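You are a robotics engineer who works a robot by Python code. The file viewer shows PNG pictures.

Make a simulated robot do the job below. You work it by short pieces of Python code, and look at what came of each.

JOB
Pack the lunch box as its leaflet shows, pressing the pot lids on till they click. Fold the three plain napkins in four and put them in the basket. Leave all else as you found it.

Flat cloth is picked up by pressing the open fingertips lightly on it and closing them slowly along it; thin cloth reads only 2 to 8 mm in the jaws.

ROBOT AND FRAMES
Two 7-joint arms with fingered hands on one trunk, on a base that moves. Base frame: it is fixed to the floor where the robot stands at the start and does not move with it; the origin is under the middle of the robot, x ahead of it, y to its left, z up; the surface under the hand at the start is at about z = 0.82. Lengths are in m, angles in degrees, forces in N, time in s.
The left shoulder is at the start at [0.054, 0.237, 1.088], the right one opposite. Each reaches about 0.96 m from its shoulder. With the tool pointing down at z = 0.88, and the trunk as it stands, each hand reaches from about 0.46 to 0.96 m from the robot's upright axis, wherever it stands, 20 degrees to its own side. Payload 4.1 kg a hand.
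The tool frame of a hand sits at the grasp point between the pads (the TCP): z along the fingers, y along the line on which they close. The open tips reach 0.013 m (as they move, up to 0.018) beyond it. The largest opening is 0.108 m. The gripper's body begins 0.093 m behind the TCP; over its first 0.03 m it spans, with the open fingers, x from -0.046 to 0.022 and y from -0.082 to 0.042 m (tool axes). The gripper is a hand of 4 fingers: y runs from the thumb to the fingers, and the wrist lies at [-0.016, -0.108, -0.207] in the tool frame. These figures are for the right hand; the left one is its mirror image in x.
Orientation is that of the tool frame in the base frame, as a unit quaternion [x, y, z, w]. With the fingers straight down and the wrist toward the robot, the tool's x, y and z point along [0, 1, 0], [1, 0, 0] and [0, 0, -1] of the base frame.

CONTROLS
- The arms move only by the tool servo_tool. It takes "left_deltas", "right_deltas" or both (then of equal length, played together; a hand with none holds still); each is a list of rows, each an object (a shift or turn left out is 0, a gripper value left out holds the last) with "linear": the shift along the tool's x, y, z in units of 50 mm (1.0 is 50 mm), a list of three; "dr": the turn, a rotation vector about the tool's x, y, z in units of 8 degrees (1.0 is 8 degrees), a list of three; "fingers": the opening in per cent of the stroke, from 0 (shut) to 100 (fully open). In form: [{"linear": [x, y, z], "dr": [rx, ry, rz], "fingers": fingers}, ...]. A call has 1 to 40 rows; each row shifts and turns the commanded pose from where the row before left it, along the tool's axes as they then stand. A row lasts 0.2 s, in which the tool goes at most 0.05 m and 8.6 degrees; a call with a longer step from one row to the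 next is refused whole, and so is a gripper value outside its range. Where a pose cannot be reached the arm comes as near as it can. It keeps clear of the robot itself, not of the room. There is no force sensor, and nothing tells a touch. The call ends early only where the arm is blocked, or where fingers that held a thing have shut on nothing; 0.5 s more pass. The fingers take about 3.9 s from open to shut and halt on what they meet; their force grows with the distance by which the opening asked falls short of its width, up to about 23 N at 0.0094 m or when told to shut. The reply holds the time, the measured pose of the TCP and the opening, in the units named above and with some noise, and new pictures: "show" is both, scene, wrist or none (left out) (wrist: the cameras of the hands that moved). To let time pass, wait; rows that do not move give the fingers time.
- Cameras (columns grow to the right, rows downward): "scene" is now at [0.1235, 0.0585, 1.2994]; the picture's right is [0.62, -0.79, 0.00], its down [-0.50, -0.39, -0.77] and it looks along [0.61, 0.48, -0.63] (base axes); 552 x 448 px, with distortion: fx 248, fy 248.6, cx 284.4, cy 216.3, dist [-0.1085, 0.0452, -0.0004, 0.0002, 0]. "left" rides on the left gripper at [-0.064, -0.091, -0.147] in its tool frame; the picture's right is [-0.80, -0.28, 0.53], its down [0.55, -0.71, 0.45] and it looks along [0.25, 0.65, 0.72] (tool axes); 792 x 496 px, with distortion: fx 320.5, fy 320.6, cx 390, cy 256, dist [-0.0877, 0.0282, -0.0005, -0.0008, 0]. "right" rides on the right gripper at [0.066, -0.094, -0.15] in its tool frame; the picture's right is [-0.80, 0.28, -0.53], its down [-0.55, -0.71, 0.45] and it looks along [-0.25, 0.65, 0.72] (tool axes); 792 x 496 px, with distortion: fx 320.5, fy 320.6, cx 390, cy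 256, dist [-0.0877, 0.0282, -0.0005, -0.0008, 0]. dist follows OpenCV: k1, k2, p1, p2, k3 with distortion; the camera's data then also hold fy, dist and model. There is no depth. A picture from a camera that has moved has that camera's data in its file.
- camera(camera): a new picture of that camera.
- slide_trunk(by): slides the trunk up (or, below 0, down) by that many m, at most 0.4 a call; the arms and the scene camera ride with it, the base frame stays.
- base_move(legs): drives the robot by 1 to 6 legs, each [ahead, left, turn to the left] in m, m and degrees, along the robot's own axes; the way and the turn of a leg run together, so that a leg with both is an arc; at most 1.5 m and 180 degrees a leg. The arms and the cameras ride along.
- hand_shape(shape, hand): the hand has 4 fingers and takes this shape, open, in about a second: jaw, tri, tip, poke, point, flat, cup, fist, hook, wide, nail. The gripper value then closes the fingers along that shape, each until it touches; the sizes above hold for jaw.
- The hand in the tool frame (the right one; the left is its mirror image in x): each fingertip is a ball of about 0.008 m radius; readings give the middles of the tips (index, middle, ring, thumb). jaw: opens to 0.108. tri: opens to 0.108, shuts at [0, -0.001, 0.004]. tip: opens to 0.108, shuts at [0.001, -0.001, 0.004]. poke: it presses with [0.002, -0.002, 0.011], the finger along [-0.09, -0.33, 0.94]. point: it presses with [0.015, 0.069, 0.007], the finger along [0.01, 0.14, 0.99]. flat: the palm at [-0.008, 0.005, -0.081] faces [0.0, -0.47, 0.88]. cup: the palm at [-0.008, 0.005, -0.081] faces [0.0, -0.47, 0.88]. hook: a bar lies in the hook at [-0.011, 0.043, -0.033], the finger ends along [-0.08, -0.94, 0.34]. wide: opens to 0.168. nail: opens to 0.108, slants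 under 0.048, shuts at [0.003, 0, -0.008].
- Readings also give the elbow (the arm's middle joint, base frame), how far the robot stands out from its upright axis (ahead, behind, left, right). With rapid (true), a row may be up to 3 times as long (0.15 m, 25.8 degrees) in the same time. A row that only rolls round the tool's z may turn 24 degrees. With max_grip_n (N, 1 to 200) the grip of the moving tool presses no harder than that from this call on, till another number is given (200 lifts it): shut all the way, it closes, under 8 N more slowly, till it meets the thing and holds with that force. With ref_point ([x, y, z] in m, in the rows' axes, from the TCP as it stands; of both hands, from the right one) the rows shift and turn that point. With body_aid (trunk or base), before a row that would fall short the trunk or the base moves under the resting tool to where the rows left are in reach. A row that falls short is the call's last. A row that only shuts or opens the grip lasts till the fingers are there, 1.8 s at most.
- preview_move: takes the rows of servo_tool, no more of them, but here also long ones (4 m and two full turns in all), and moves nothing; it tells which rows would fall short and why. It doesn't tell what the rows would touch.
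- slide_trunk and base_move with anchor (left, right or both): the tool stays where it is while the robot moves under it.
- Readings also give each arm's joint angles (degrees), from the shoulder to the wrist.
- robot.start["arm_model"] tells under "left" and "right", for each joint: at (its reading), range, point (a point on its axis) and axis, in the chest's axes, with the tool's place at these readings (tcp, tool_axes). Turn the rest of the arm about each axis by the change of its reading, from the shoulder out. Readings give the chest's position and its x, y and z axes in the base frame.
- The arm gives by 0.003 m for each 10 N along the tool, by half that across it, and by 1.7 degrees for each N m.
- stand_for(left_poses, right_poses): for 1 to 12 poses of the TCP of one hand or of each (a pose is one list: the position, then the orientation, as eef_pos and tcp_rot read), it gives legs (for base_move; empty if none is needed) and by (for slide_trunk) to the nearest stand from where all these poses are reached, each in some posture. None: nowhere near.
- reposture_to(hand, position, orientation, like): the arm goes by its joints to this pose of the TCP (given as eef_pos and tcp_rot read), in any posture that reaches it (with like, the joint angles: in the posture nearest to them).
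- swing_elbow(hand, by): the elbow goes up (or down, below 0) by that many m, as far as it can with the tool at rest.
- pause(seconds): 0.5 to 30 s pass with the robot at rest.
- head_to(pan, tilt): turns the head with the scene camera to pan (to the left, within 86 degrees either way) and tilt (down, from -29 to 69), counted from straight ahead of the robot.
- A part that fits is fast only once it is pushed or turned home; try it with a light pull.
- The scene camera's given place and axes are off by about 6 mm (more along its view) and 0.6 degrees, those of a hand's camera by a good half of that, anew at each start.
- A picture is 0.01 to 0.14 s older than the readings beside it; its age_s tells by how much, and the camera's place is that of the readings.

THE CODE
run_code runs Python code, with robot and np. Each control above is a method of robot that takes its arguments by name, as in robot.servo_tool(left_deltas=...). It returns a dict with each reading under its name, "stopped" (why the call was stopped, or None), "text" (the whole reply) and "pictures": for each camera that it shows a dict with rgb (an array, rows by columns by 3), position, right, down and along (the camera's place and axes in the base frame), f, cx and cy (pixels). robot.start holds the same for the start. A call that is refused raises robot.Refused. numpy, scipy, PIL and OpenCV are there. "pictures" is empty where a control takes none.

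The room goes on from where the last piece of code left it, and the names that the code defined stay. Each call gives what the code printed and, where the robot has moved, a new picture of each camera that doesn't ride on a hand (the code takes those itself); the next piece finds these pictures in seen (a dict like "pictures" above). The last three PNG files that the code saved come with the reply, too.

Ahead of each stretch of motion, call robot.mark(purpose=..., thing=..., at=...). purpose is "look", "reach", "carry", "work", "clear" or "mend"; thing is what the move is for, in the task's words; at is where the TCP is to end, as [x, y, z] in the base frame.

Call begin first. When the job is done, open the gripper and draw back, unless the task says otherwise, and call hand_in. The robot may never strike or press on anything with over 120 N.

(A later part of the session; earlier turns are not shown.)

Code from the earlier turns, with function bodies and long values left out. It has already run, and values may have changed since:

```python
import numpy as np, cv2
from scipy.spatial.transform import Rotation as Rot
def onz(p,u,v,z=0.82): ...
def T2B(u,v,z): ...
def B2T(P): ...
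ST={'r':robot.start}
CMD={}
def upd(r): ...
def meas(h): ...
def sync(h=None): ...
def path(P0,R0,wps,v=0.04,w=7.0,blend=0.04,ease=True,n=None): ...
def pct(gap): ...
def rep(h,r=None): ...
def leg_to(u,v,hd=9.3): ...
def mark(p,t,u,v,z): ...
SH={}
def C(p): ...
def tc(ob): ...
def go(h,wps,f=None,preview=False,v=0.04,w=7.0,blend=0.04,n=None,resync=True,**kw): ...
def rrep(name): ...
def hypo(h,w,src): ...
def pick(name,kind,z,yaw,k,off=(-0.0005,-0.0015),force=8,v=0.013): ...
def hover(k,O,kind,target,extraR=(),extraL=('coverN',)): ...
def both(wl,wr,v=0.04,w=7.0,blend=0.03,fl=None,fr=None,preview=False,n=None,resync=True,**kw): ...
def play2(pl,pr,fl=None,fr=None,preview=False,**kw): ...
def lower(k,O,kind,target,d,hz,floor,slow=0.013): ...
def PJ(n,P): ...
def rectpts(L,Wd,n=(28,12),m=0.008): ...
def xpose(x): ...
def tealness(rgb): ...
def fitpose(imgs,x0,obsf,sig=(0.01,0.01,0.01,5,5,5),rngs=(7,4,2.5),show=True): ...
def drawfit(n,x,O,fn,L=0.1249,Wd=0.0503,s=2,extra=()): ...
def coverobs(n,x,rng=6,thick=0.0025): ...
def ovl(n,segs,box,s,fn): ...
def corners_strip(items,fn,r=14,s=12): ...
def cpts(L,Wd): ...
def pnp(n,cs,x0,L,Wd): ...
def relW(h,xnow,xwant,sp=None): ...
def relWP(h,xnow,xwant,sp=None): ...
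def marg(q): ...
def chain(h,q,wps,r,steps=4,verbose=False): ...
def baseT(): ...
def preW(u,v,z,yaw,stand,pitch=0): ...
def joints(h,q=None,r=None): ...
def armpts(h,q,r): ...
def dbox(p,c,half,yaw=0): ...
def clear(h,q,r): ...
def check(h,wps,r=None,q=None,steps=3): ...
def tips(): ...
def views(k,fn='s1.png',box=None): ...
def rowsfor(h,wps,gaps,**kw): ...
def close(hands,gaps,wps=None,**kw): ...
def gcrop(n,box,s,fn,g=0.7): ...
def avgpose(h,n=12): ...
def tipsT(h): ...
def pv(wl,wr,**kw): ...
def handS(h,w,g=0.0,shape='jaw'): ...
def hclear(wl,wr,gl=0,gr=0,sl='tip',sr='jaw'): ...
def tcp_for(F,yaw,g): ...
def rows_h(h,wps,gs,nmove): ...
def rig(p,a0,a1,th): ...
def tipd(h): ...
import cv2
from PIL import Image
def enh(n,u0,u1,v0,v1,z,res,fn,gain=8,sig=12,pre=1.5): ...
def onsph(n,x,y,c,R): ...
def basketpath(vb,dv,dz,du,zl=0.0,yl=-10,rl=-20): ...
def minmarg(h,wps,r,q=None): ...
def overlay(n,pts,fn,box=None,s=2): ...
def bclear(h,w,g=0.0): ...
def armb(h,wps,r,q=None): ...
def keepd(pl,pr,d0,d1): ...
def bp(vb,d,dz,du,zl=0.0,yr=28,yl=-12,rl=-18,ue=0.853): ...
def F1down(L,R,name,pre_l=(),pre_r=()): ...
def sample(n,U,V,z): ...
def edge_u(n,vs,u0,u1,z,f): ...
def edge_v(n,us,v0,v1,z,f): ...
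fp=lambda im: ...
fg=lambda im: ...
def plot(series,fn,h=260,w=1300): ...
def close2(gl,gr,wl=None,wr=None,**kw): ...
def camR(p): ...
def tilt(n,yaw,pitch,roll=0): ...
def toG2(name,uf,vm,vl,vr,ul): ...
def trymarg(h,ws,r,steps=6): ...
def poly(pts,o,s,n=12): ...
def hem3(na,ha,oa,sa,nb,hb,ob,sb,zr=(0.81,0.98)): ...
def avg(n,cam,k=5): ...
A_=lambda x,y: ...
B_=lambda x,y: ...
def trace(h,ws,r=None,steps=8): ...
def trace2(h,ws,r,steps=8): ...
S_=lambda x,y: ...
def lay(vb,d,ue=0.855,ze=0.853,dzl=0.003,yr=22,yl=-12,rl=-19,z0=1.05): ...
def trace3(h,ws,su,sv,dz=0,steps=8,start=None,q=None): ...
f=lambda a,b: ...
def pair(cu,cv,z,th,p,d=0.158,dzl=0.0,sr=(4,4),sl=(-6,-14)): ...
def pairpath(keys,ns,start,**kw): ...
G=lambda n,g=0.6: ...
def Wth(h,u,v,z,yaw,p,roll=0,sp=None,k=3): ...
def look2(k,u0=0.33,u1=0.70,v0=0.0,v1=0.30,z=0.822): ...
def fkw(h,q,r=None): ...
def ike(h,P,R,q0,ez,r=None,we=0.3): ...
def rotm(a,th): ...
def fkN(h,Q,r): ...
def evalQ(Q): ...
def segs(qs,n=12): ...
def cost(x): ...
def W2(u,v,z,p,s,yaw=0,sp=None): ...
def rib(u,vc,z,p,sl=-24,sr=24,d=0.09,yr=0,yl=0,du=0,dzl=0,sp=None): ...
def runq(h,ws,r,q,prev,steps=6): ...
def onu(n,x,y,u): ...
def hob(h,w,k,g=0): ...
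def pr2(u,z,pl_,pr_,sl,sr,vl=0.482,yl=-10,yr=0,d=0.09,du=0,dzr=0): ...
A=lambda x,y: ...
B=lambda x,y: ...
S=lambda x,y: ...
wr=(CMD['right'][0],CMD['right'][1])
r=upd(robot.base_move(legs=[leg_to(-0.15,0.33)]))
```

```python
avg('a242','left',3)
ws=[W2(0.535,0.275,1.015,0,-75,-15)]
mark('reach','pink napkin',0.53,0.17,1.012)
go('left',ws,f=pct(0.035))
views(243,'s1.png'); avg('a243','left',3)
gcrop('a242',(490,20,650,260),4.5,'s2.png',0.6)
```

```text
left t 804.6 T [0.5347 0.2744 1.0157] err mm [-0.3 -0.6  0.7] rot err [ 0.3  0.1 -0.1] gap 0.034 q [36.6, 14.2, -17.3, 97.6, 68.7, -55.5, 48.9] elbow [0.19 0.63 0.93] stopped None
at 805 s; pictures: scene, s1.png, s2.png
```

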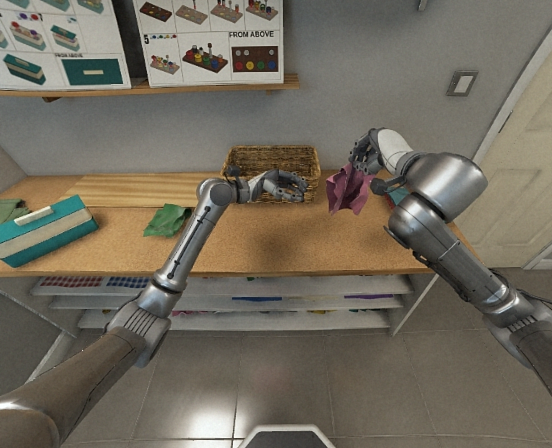

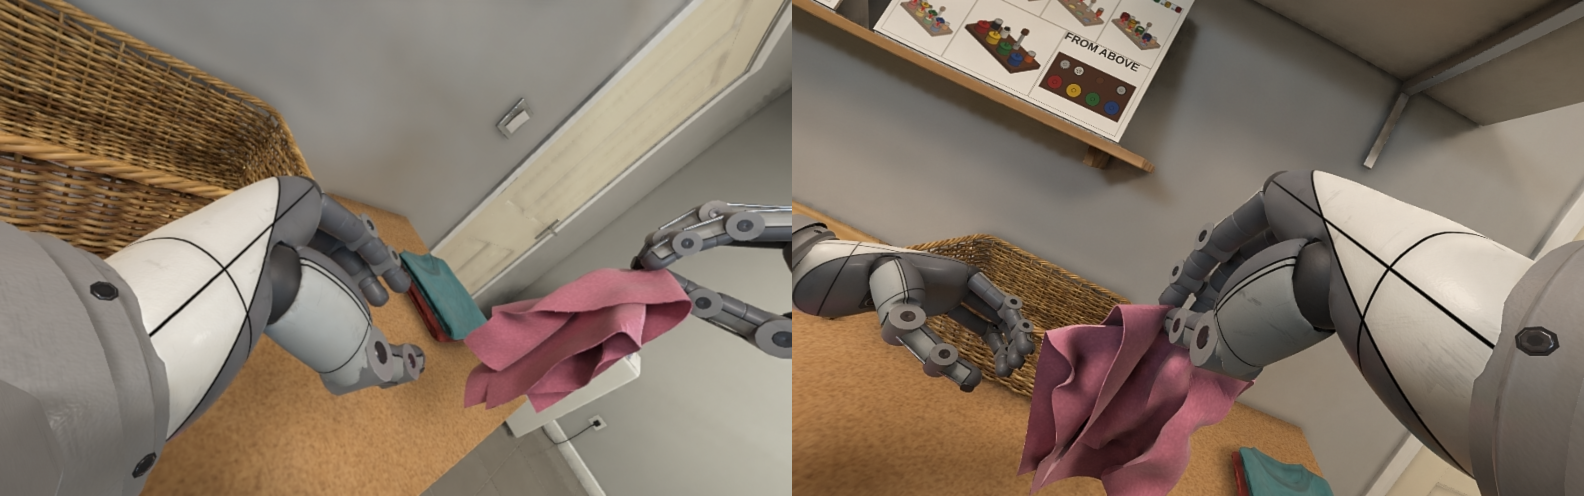

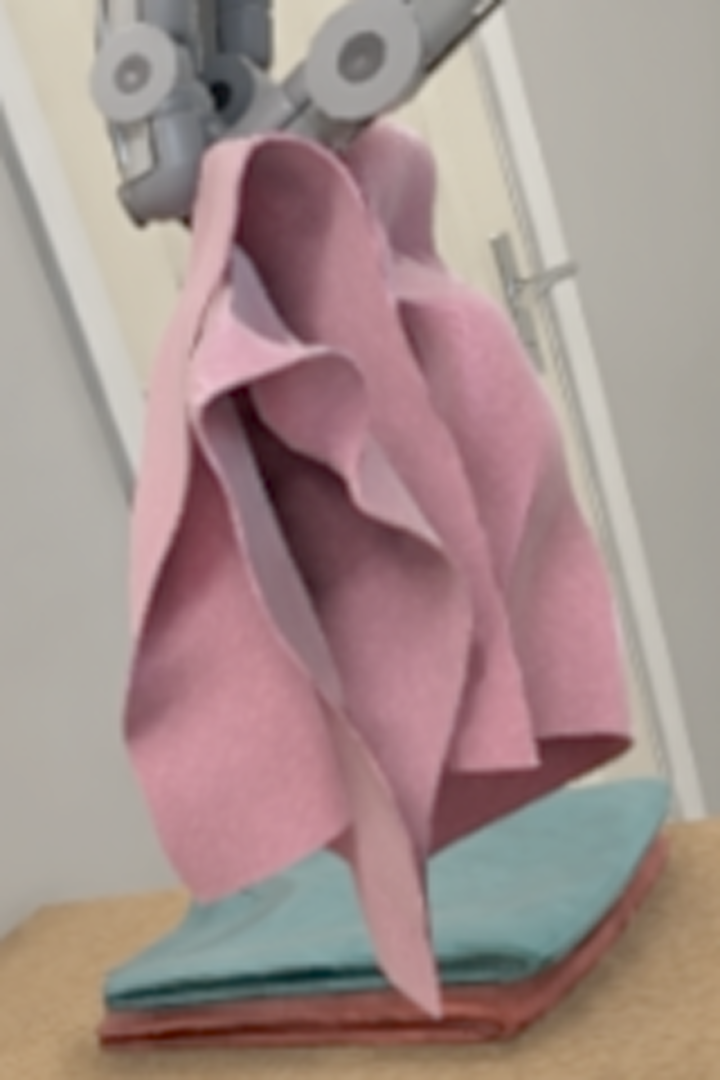

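```python
gcrop('a243',(440,250,720,430),4,'s1.png',0.6)
A2=lambda x,y:('a242',490+x/4.5,20+y/4.5)
tc([A2(203,903),('a243',465,341)])
tc([A2(125,735),('a243',496,308)])
tc([A2(437,1017),('a243',465,407)])
```

```text
[0.511  0.1991 1.0083] [array([ 0.2, -2.7]), array([-3.1,  1.3])]
[0.5166 0.1986 1.0448] [array([-0. , -0.7]), array([-0.9,  0.4])]
[0.4717 0.1971 0.9781] [array([ 0.4, -2.7]), array([-2.9,  1.1])]
at 805 s; pictures: s1.png
```

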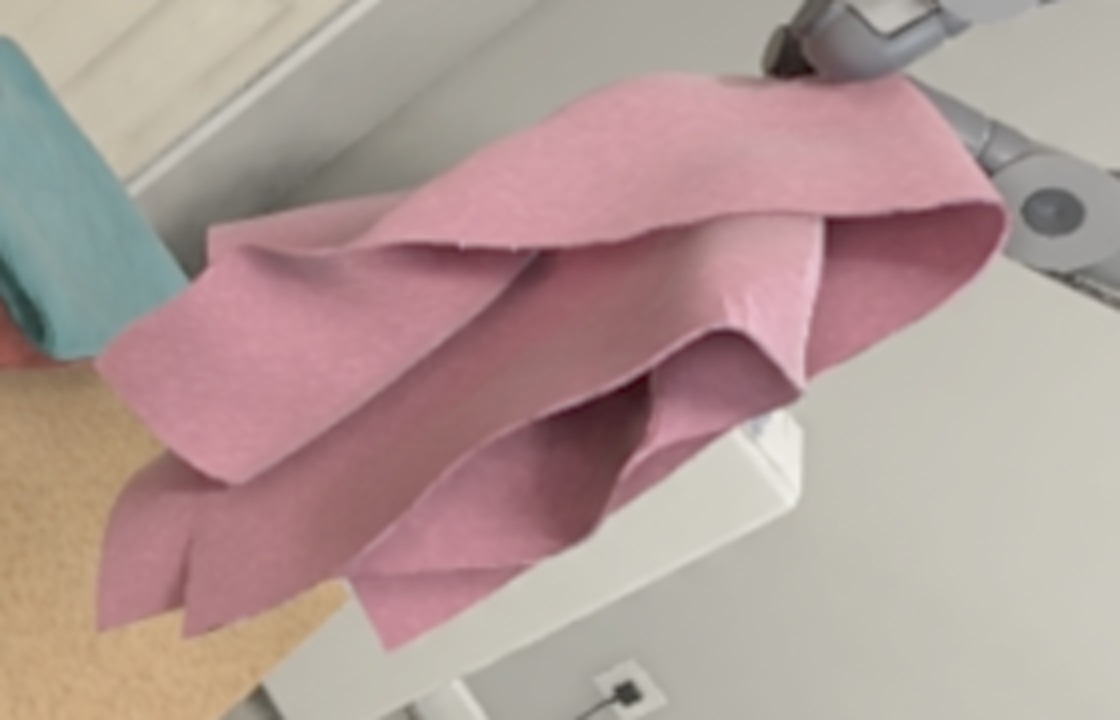

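```python
A3=lambda x,y:('a243',440+x/4,250+y/4)
tc([A2(352,822),A3(230,485)])
tc([A2(300,850),A3(195,462)])
tc([A2(420,905),A3(185,637)])
tc([A2(540,765),A3(388,650)])
tc([A2(205,405),A3(805,390)])
print(np.round(B2T(C('a243')['position']) if False else C('a243')['position'],3), np.round(C('a242')['position'],3))
```

```text
[0.4808 0.1912 1.0158] [array([ 0. , -0.5]), array([-0.5,  0.2])]
[0.4871 0.2003 1.0158] [array([ 0.1, -1.3]), array([-1.5,  0.6])]
[0.4636 0.2106 1.0039] [array([-0.2,  1.3]), array([ 1.5, -0.5])]
[0.4456 0.1912 1.0223] [array([ 0.1, -2.3]), array([-2.4,  1. ])]
[0.4554 0.2425 1.1028] [array([-0.9, -3.8]), array([-5.3,  2.6])]
[0.476 0.424 1.12 ] [0.34  0.456 1.109]
at 805 s; pictures: none, as the robot has not moved
```

```python
sync()
Pr,Rr=CMD['right']; wr1=[(Pr,Rot.from_euler('z',55,degrees=True)*Rr,None)]
wl1=[W2(0.487,0.268,1.025,0,-85,-18)]
for x in runq('right',wr1,ST['r'],np.array(ST['r']['right_joint angles']),meas('right'))[0]+runq('left',wl1,ST['r'],np.array(ST['r']['left_joint angles']),meas('left'))[0]: print(x)
print(hclear(wl1[0],wr1[0],0.035,0,'jaw','jaw'))
mark('reach','pink napkin',0.465,0.195,1.022)
both(wl1,wr1,w=5)
robot.pause(seconds=0.5)
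views(244,'s1.png'); avg('s244','scene')
gcrop('s244',(280,140,390,230),10,'s2.png',0.65)
```

```text
(7, 0.0, [37, 53, -9, 115, 100, -54, -10], [0.15, -0.19, 1.05], 'tb', 0.25, 'bk', 0.38, 'sh', 0.415)
(35, 0.0, [30, 12, -15, 103, 76, -54, 48], [0.15, 0.62, 0.9], 'tb', 0.138, 'bk', 0.194, 'sh', 0.341)
(0.119, 16, 20)
left t 808.3 T [0.4871 0.2687 1.0246] err mm [ 0.1  0.7 -0.4] rot err [-0.  -0.4  0.2] gap 0.034 q [30.1, 13.0, -16.4, 103.9, 75.5, -52.4, 48.6] elbow [0.15 0.63 0.9 ] stopped None
right t 808.3 T [0.4787 0.1605 1.1334] err mm [ 0.3 -0.5 -0.6] rot err [ 0.   0.1 -0.3] gap 0.0053 q [38.8, 59.9, -15.7, 115.4, 105.8, -46.6, -11.7] elbow [ 0.14 -0.21  1.09] stopped None
at 809 s; pictures: scene, s1.png, s2.png
```

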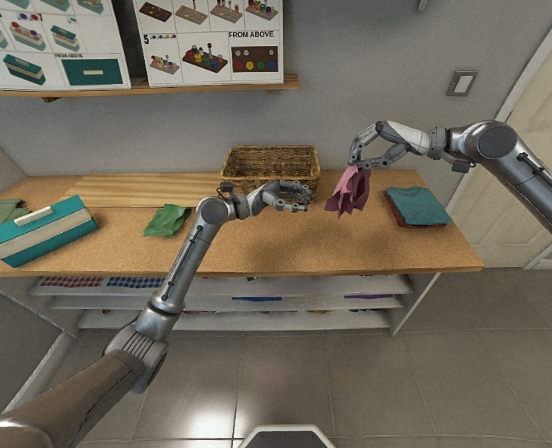

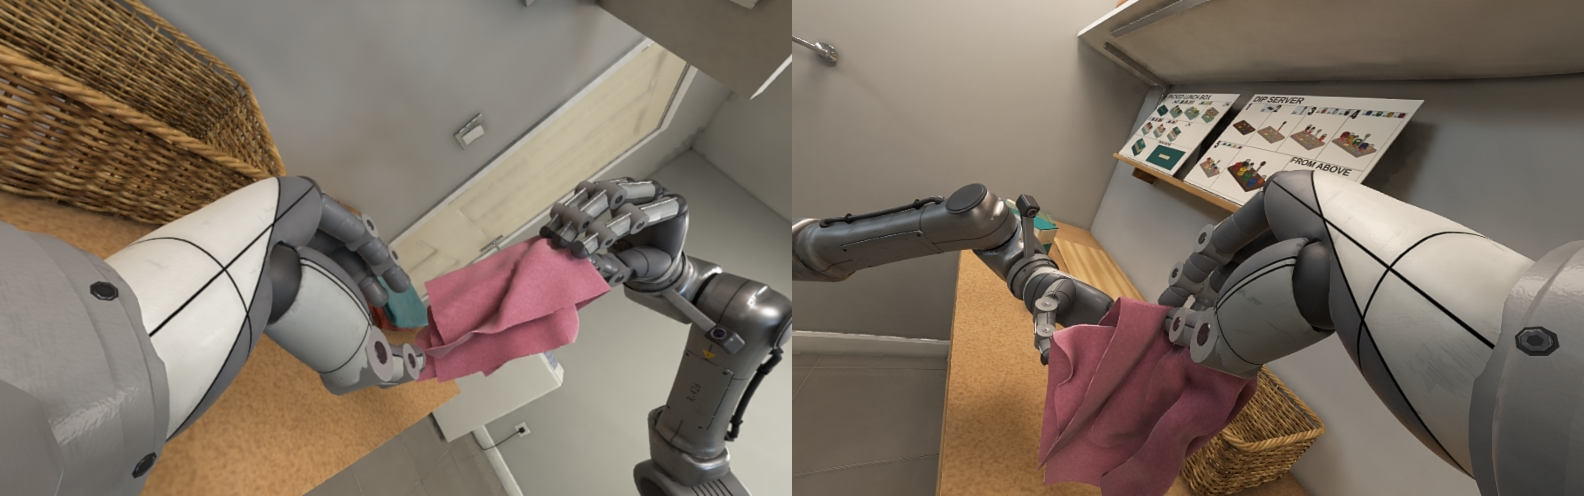

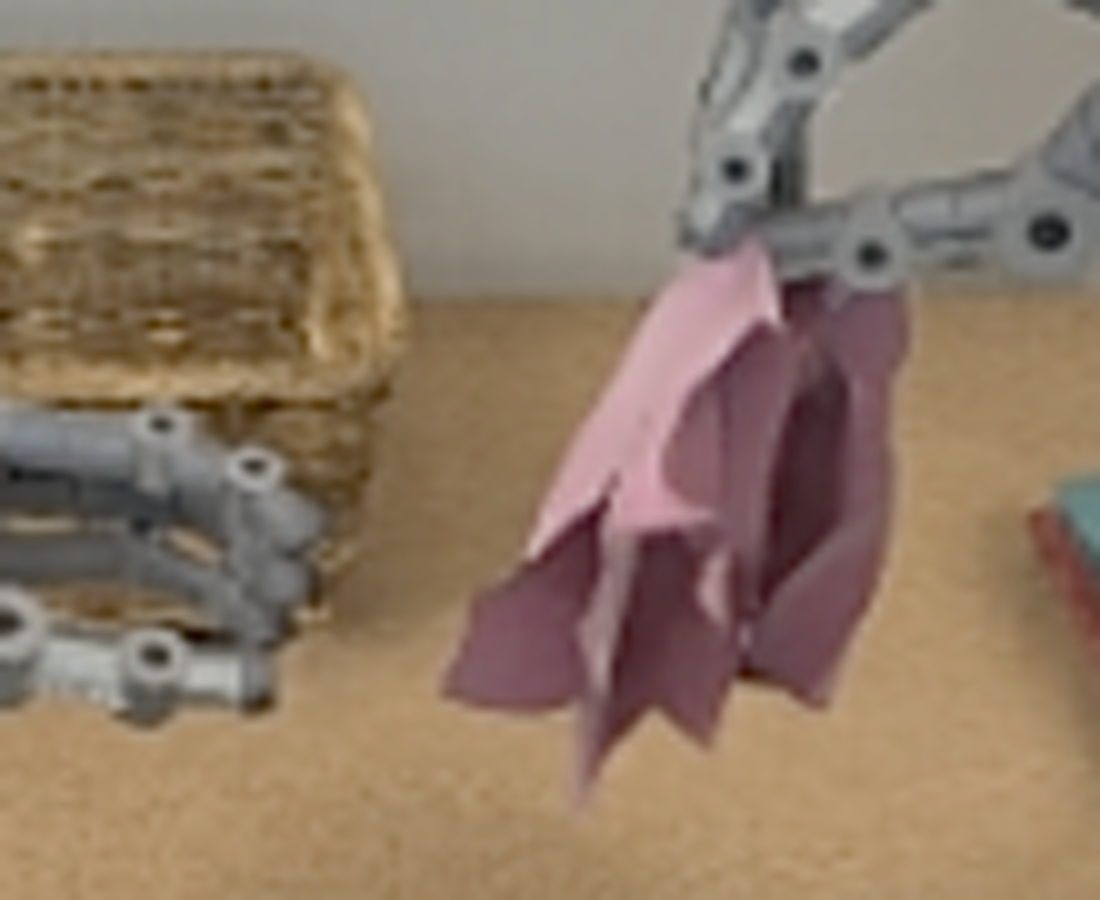

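```python
avg('a244','left',3)
gcrop('a244',(370,250,540,410),6,'s1.png',0.6)
print(tipsT('left'), tipd('right')[1])
print(np.round(PJ('a244',np.array([0.467,0.209,1.008]))),np.round(PJ('s244',np.array([0.467,0.209,1.008])),1))
```

```text
[[0.5096 0.2566 1.0334]
 [0.5109 0.2568 1.0146]
 [0.512  0.2622 0.9968]
 [0.4614 0.2734 1.0216]] [0.0155 0.0153]
[[426. 351.]] [[329.4 207.9]]
at 809 s; pictures: s1.png
```

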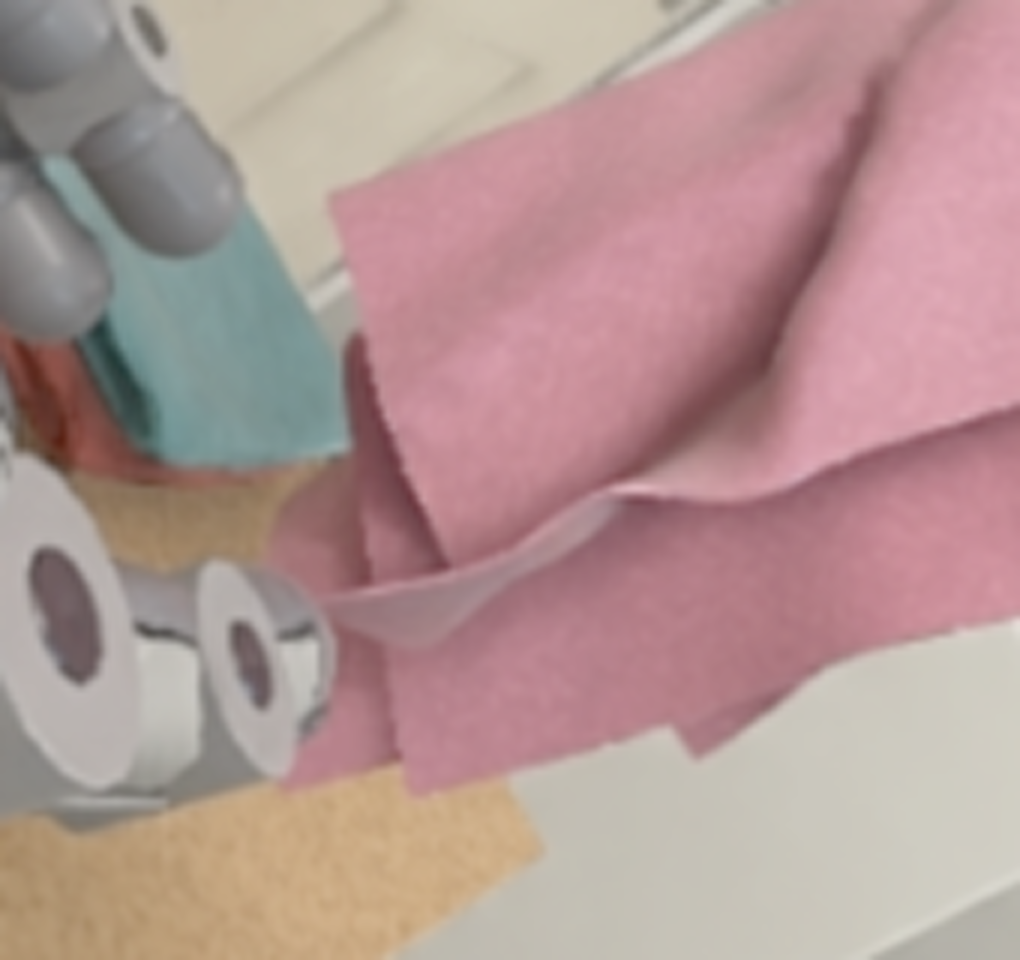

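```python
Pc=tc([('a244',423.3,350),('s244',324.5,209.2)]); Pe=tc([('a244',370+615/6,250+490/6),('s244',280+475/10,140+597/10)]); Ph=tc([('a244',370+430/6,250+645/6),('s244',280+575/10,140+700/10)])
P2=tc([('a244',370+412/6,250+797/6),('s244',280+578/10,140+812/10)])
```

```text
[0.4655 0.221  1.0091] [array([-1.7,  3.9]), array([ 0.3, -1.2])]
[0.4585 0.2187 1.0457] [array([-1.8,  4.7]), array([ 0.2, -1.4])]
[0.4586 0.1897 1.0087] [array([-0.2,  0.5]), array([ 0. , -0.2])]
[0.4409 0.1884 0.9921] [array([-2.2,  5.4]), array([ 0.5, -1.7])]
at 809 s; pictures: none, as the robot has not moved
```

```python
ws=[W2(0.477,0.238,1.025,0,-85,-18,0.02),W2(0.466,0.200,1.025,0,-85,-18,0.012)]
print(hclear(ws[1],(CMD['right'][0],CMD['right'][1]),0.022,0,'jaw','jaw'))
mark('reach','pink napkin',0.466,0.2,1.025)
go('left',ws,f=pct(0.022)); print(tipsT('left'))
views(245,'s1.png'); avg('s245','scene')
gcrop('a245',(320,220,520,410),5,'s2.png',0.6); gcrop('s245',(290,160,370,230),13,'s3.png',0.65)
```

```text
(0.08, 16, 12)
left t 810.6 T [0.4664 0.1993 1.0252] err mm [ 0.4 -0.7  0.2] rot err [-0.2  0.2  0.2] gap 0.0208 q [32.2, 12.2, -27.7, 104.9, 66.6, -43.1, 58.2] elbow [0.16 0.61 0.9 ] stopped None
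[[0.4842 0.1886 1.0333]
 [0.4837 0.1904 1.0149]
 [0.4849 0.1953 0.9972]
 [0.4472 0.202  1.024 ]]
at 811 s; pictures: scene, s1.png, s2.png, s3.png
```

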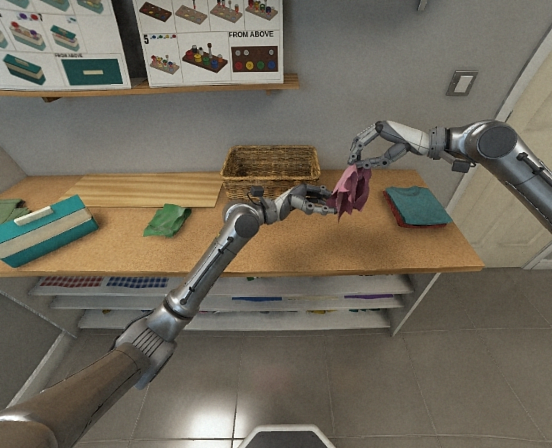

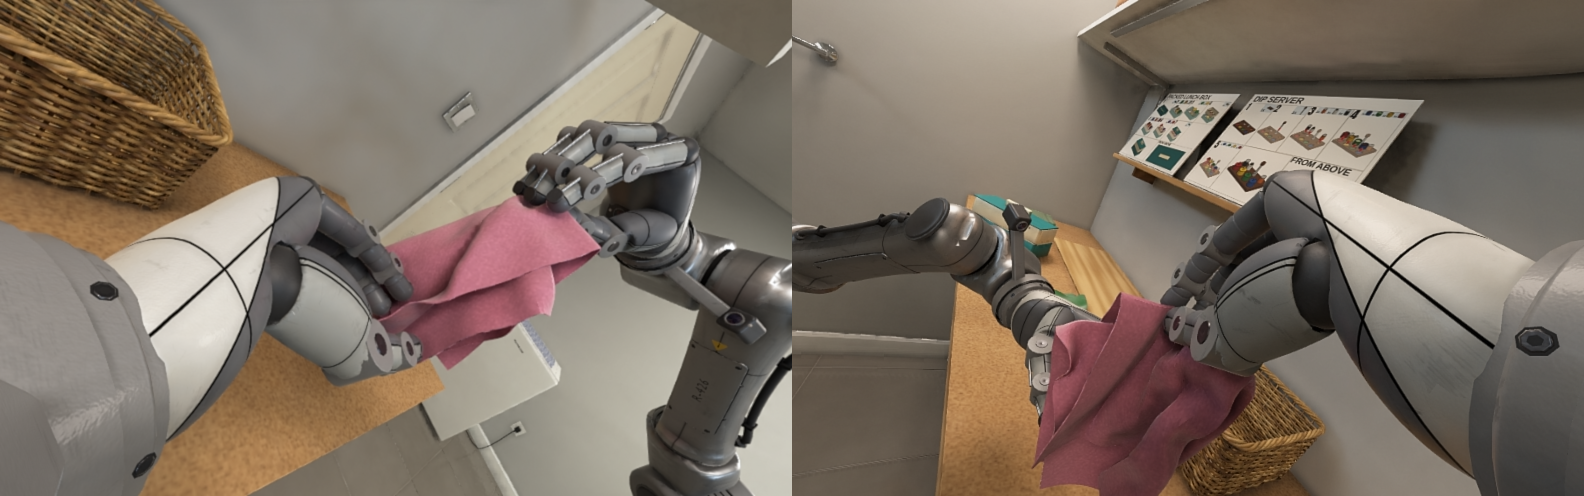

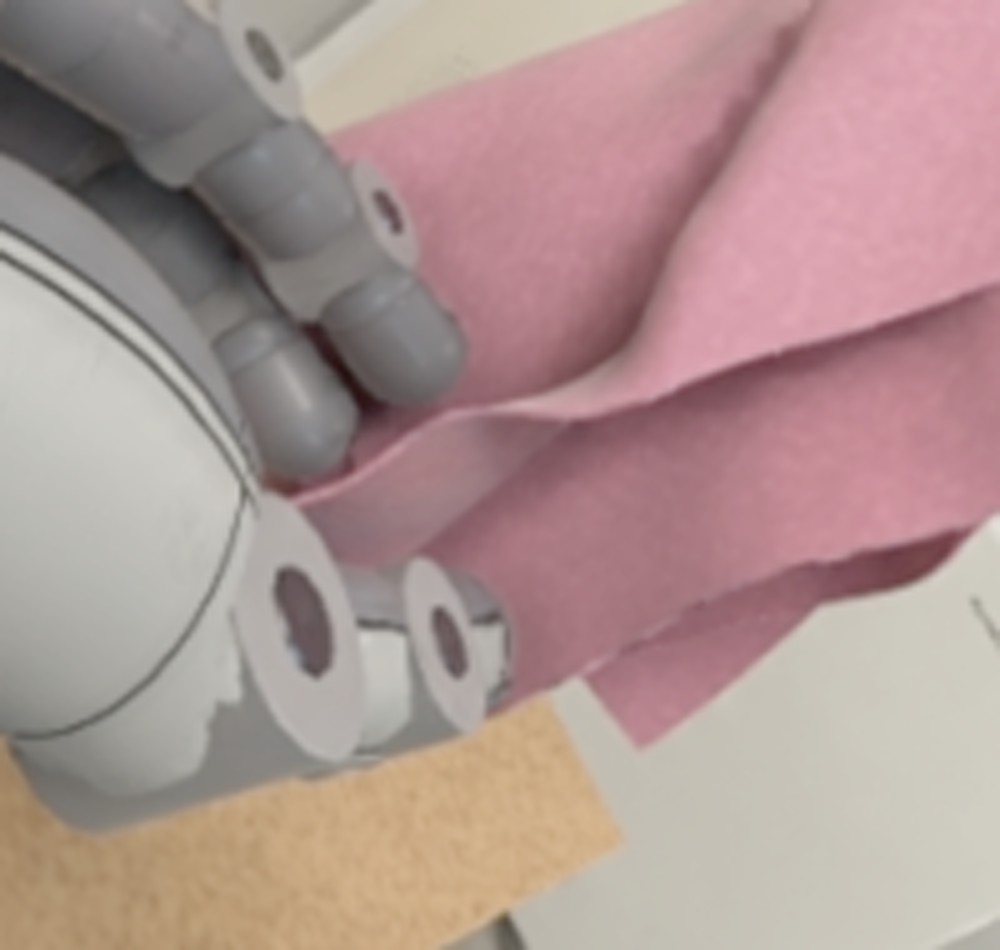

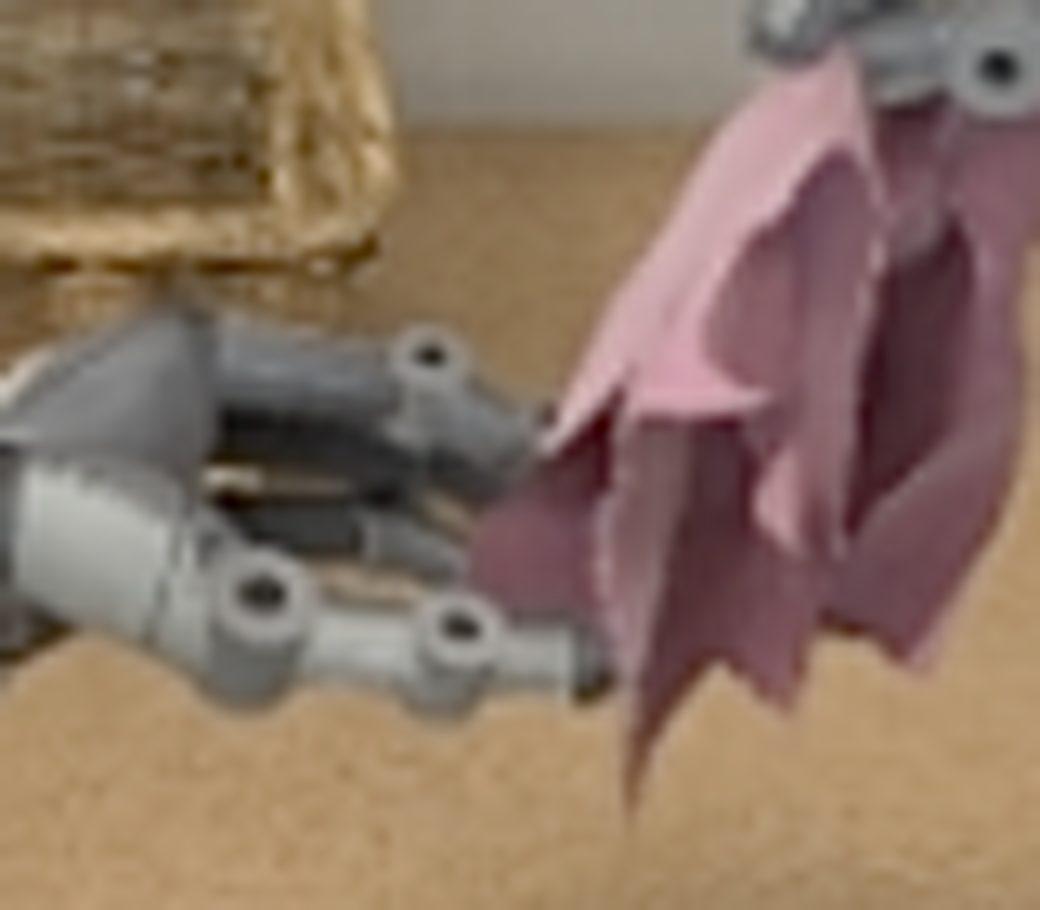

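```python
close(['left'],[0.016,0.012,0.006,0.0,0.0],wps={'left':[W2(0.463,0.200,1.025,0,-85,-18)]})
print(tipd('left'))
views(246,'s1.png')
gcrop('a246',(320,220,520,410),5,'s2.png',0.6)
```

```text
left t 813.2 T [0.4632 0.1998 1.0247] err mm [ 0.2 -0.2 -0.3] rot err [-0.2  0.3  0.3] gap 0.0066 q [31.8, 12.2, -27.8, 105.5, 66.1, -43.2, 58.5] elbow [0.16 0.61 0.9 ] stopped None
(array([[0.4719, 0.1927, 1.033 ],
       [0.4686, 0.1963, 1.0153],
       [0.4706, 0.1991, 0.9962],
       [0.4608, 0.1996, 1.0266]]), array([0.0146, 0.0141]))
at 814 s; pictures: scene, s1.png, s2.png
```

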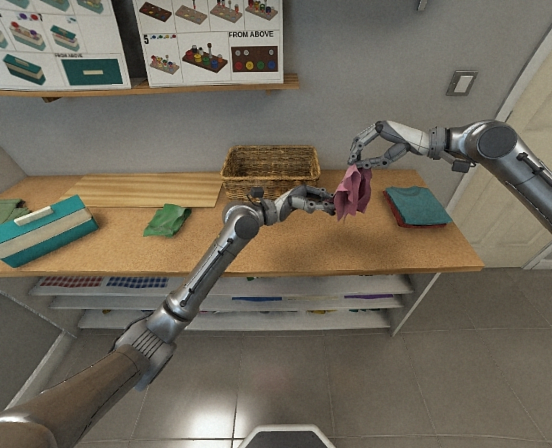

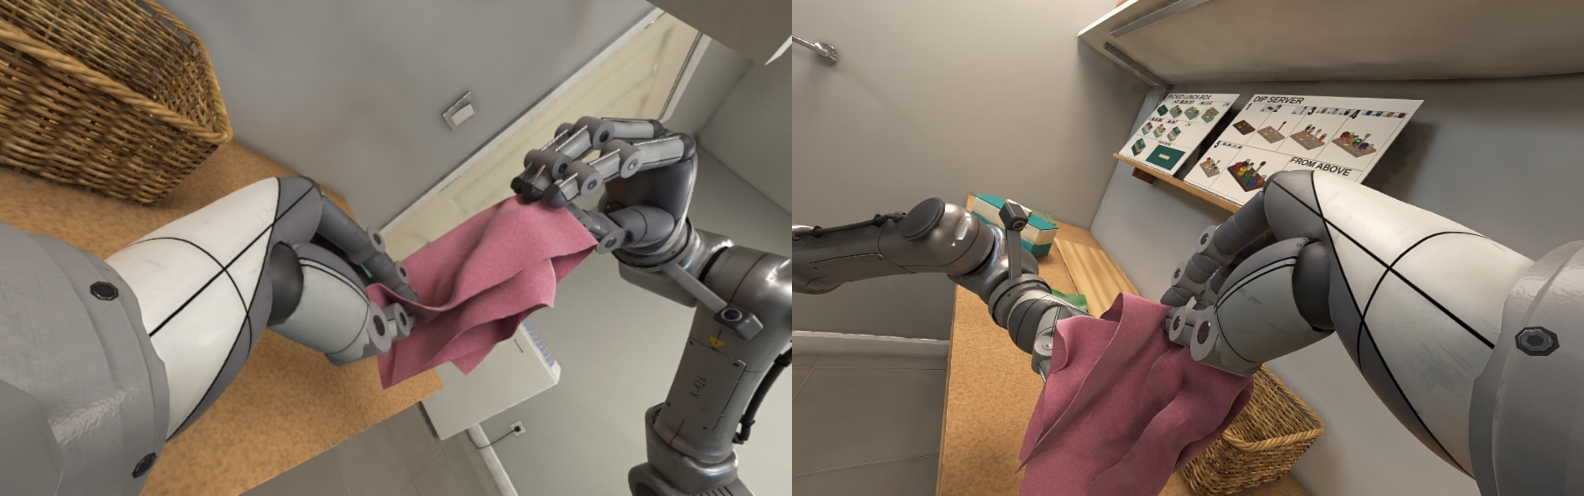

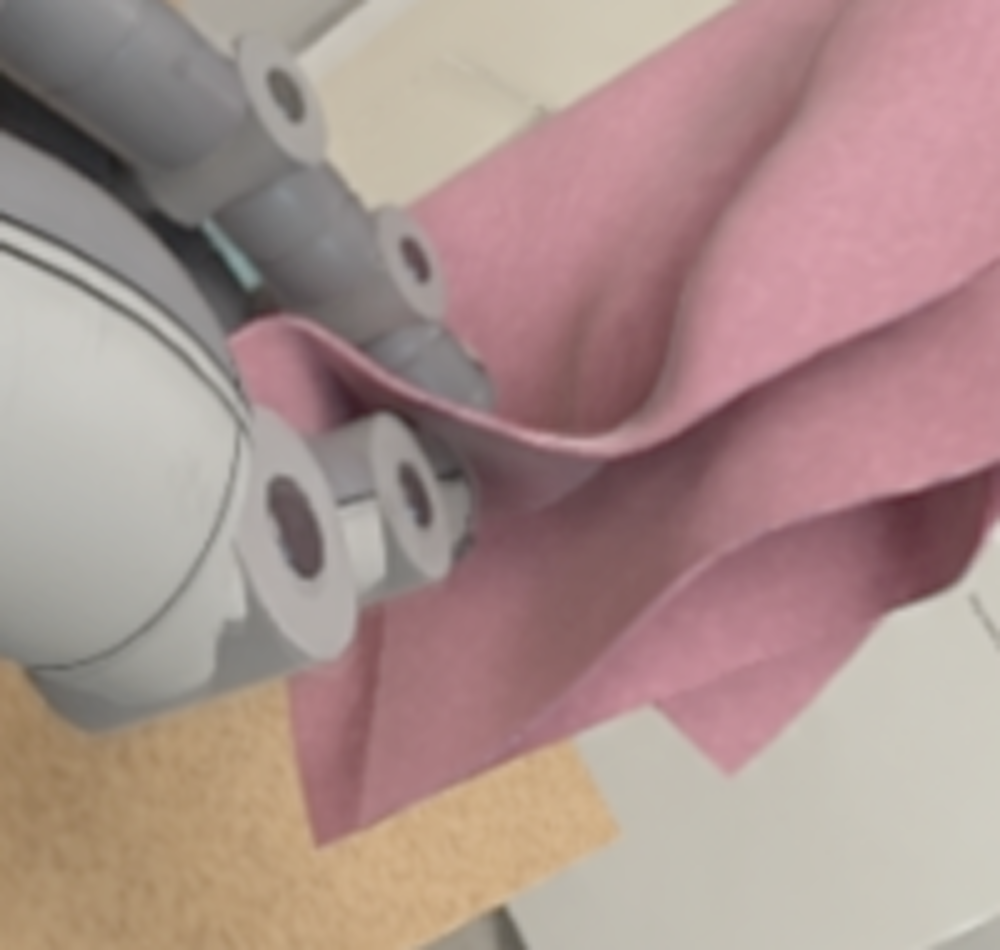

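```python
sync()
Pr,Rr=CMD['right']
wl1=[W2(0.475,0.245,1.08,8,-70,-18),W2(0.48,0.27,1.16,15,-55,-18)]
wr1=[(T2B(0.479,0.165,1.115),Rr,None),(T2B(0.479,0.18,1.10),Rr,None)]
pl=path(*CMD['left'],wl1,n=9); pr=path(*CMD['right'],wr1,n=9)
print([round(float(np.linalg.norm(a[0]-b[0])),3) for a,b in zip(pl,pr)],min(hclear(a,b,0,0.03,'jaw','jaw')[0] for a,b in zip(pl,pr)))
wl2=[W2(0.48,0.28,1.25,22,-45,-18)]; wr2=[(T2B(0.47,0.08,1.07),Rr,None)]
for x in runq('left',wl1+wl2,ST['r'],np.array(ST['r']['left_joint angles']),meas('left'))[0]+runq('right',wr1+wr2,ST['r'],np.array(ST['r']['right_joint angles']),meas('right'))[0]: print(x[:4])
```

```text
[0.109, 0.097, 0.09, 0.084, 0.082, 0.083, 0.089, 0.1, 0.108] 0.035
(32, 0.0, [38, 20, -26, 112, 62, -51, 59], [0.2, 0.66, 0.94])
(26, 0.0, [48, 26, -25, 118, 55, -61, 64], [0.24, 0.68, 1.01])
(24, 0.0, [59, 30, -25, 120, 52, -69, 67], [0.28, 0.68, 1.08])
(29, 0.0, [38, 59, -17, 115, 104, -45, -12], [0.14, -0.21, 1.08])
(28, 0.0, [38, 57, -20, 116, 101, -44, -11], [0.14, -0.2, 1.07])
(29, 0.0, [28, 60, -7, 109, 116, -53, -29], [0.09, -0.23, 1.06])
at 814 s; pictures: none, as the robot has not moved
```

```python
mark('mend','pink napkin',0.48,0.28,1.25)
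play2(pl,pr)
print(tipd('left')[1])
close(['right'],[0.014,0.022,0.03,0.036])
both(wl2,wr2,v=0.025,fr=pct(0.05))
robot.pause(seconds=1.0)
print(tipd('left')[1])
views(247,'s1.png'); avg('s247','scene')
gcrop('s247',(230,70,420,280),5,'s2.png',0.7)
```

```text
left t 817.0 T [0.4804 0.2695 1.1597] err mm [ 0.4 -0.5 -0.3] rot err [ 0.2 -0.2 -0.3] gap 0.0023 q [48.8, 26.4, -25.9, 117.7, 54.9, -60.7, 64.2] elbow [0.24 0.68 1.01] stopped None
right t 817.0 T [0.4791 0.18   1.1004] err mm [0.1 0.  0.4] rot err [0. 0. 0.] gap 0.0037 q [37.2, 57.5, -18.8, 116.5, 101.4, -44.0, -11.6] elbow [ 0.14 -0.2   1.07] stopped None
[0.014  0.0141]
right t 821.1 T [0.4784 0.1799 1.1003] err mm [-0.6 -0.1  0.3] rot err [0. 0. 0.] gap 0.0331 q [37.0, 57.5, -18.8, 116.6, 101.4, -43.9, -11.5] elbow [ 0.14 -0.2   1.07] stopped None
left t 823.2 T [0.4796 0.28   1.2503] err mm [-0.4 -0.   0.3] rot err [-0.2  0.1  0.1] gap 0.0023 q [59.8, 30.0, -25.0, 120.1, 51.9, -68.6, 67.6] elbow [0.28 0.68 1.08] stopped None
right t 823.2 T [0.4699 0.08   1.0705] err mm [-0.1  0.   0.5] rot err [ 0.1 -0.1  0.1] gap 0.0462 q [27.3, 60.7, -7.1, 109.0, 116.6, -52.9, -29.3] elbow [ 0.09 -0.23  1.06] stopped None
[0.014  0.0141]
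at 825 s; pictures: scene, s1.png, s2.png
```

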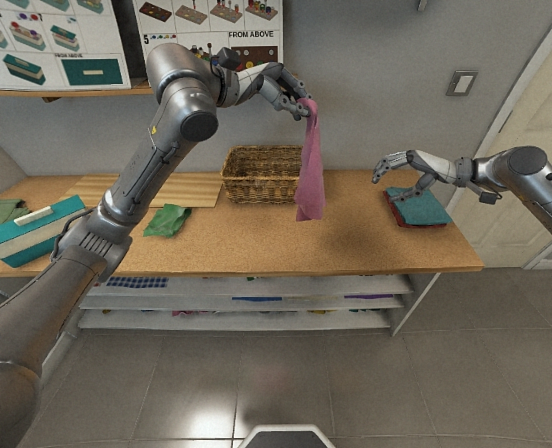

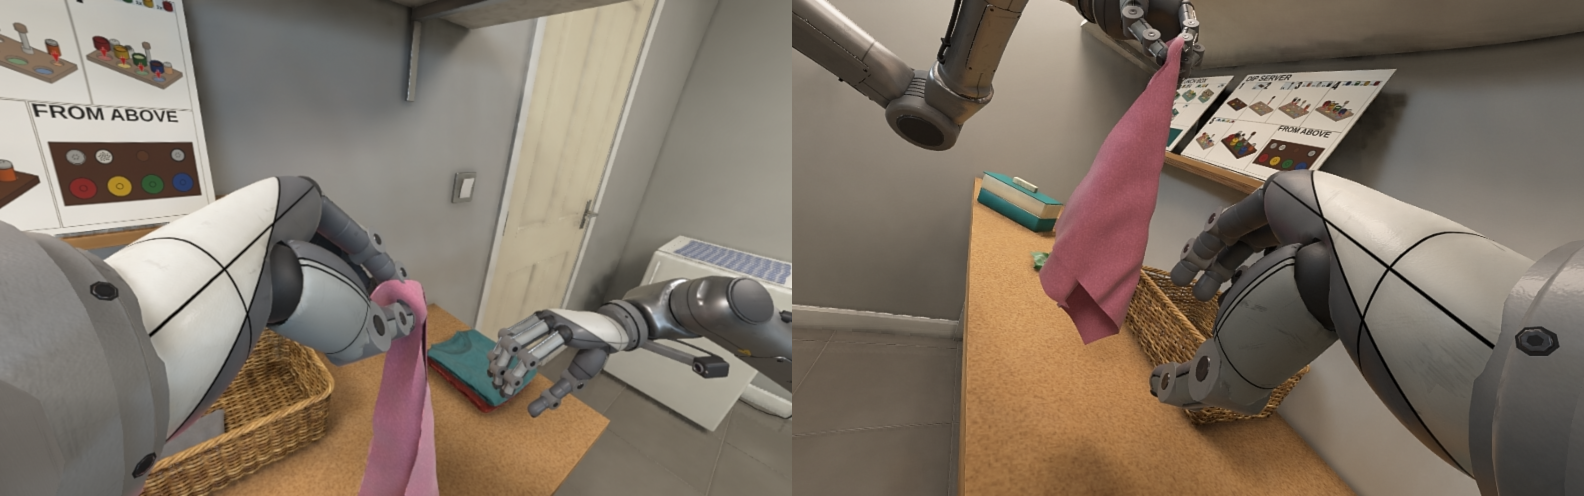

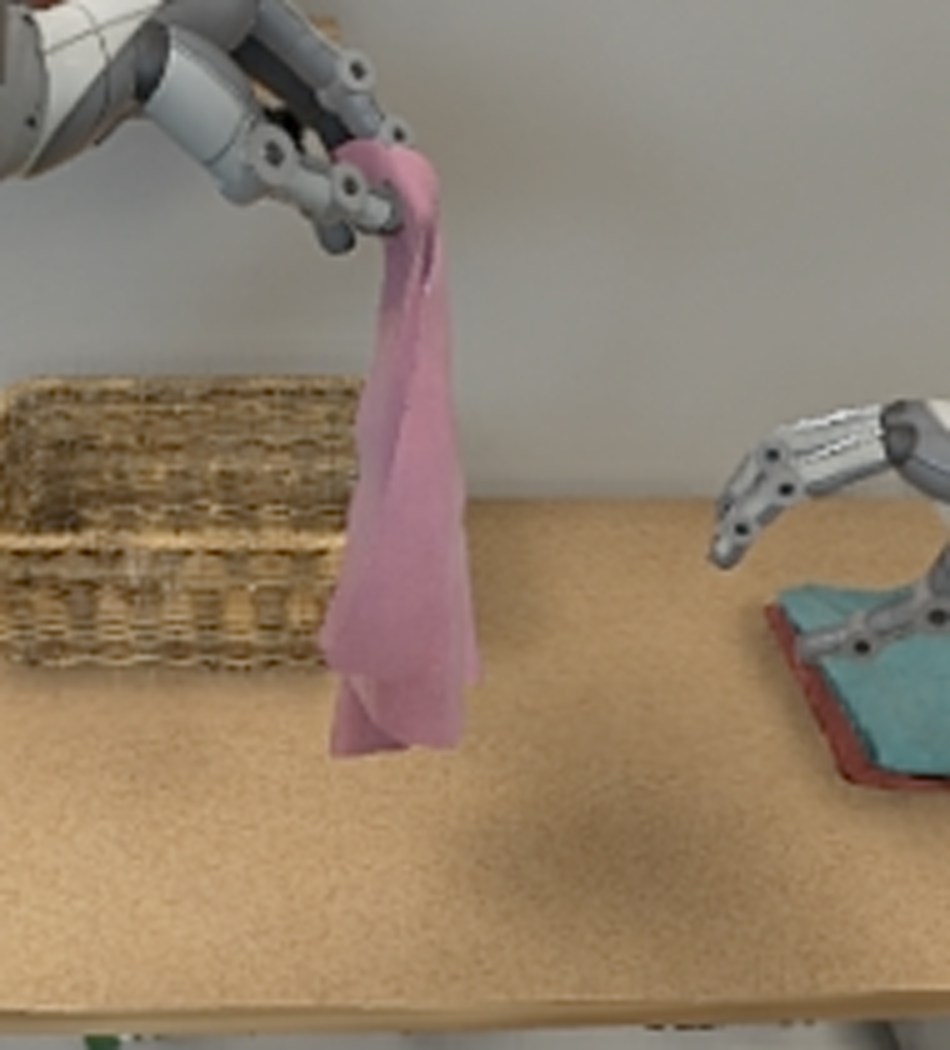

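```python
avg('b247','right',6); avg('s247','scene',8); avg('a247','left',3)
gcrop('b247',(220,20,420,360),3.2,'s1.png',0.7); 
im=SH['b247']['rgb'][200:355,235:365].astype(float); g=im.mean(2); g=np.clip((g-np.percentile(g,2))/(np.percentile(g,90)-np.percentile(g,2)),0,1)
Image.fromarray(cv2.resize((g*255).astype(np.uint8),None,fx=7,fy=7,interpolation=cv2.INTER_CUBIC)).save('s2.png')
gcrop('s247',(280,150,345,230),13,'s3.png',0.9)
```

```text
at 825 s; pictures: s1.png, s2.png, s3.png
```

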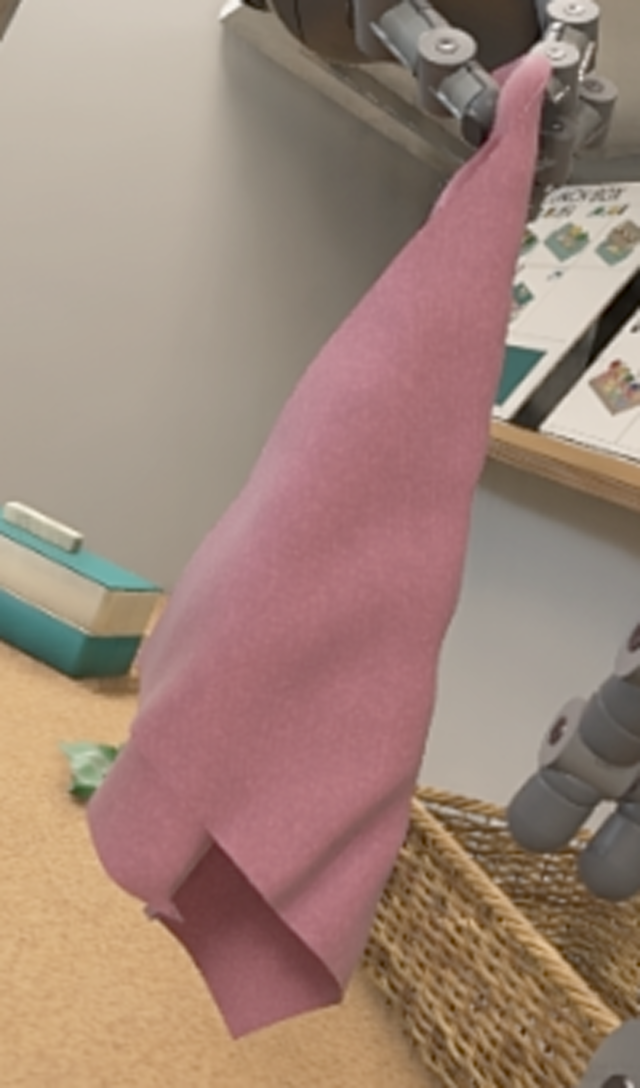

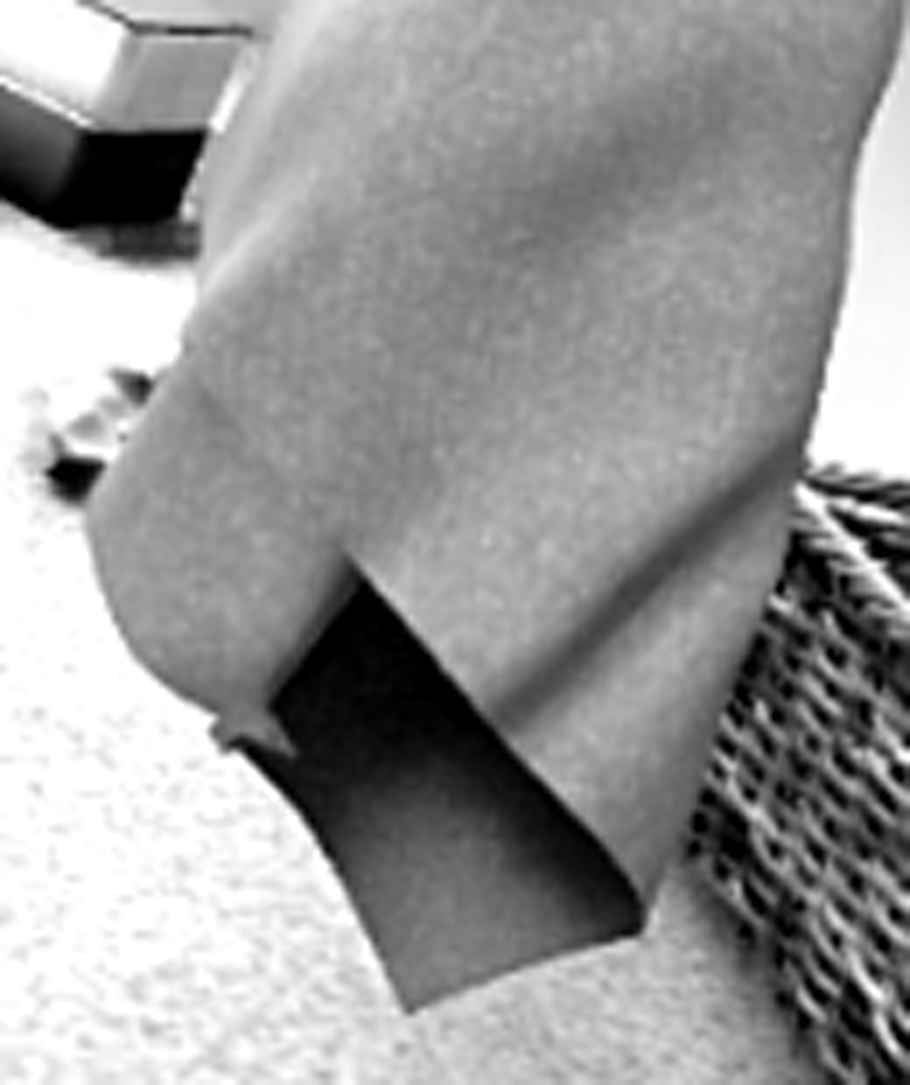

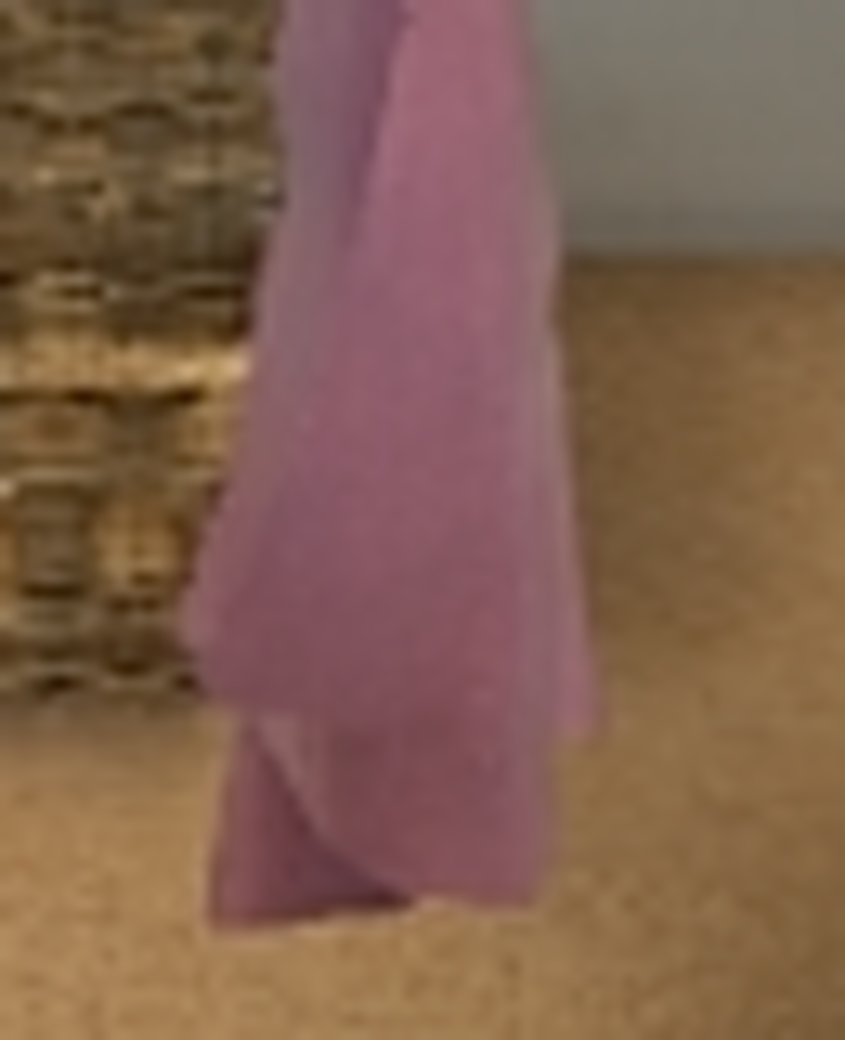

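```python
sync()
ws=[W2(0.49,0.28,1.25,80,-30,-10)]
for x in runq('left',ws,ST['r'],np.array(ST['r']['left_joint angles']),meas('left'))[0]: print(x[:4])
mark('mend','pink napkin',0.49,0.28,1.25)
go('left',ws,w=8)
robot.pause(seconds=1.0)
views(248,'s1.png'); avg('s248','scene')
gcrop('s248',(230,70,420,280),5,'s2.png',0.7)
```

```text
(19, 0.0, [36, 9, -30, 118, -18, -27, 47], [0.18, 0.59, 0.91])
left t 826.9 T [0.4904 0.2801 1.2499] err mm [ 0.4  0.1 -0.1] rot err [ 0.1 -0.2  0.1] gap 0.0015 q [36.3, 9.8, -30.2, 117.4, -19.0, -26.8, 48.5] elbow [0.18 0.59 0.92] stopped None
at 832 s; pictures: scene, s1.png, s2.png
```

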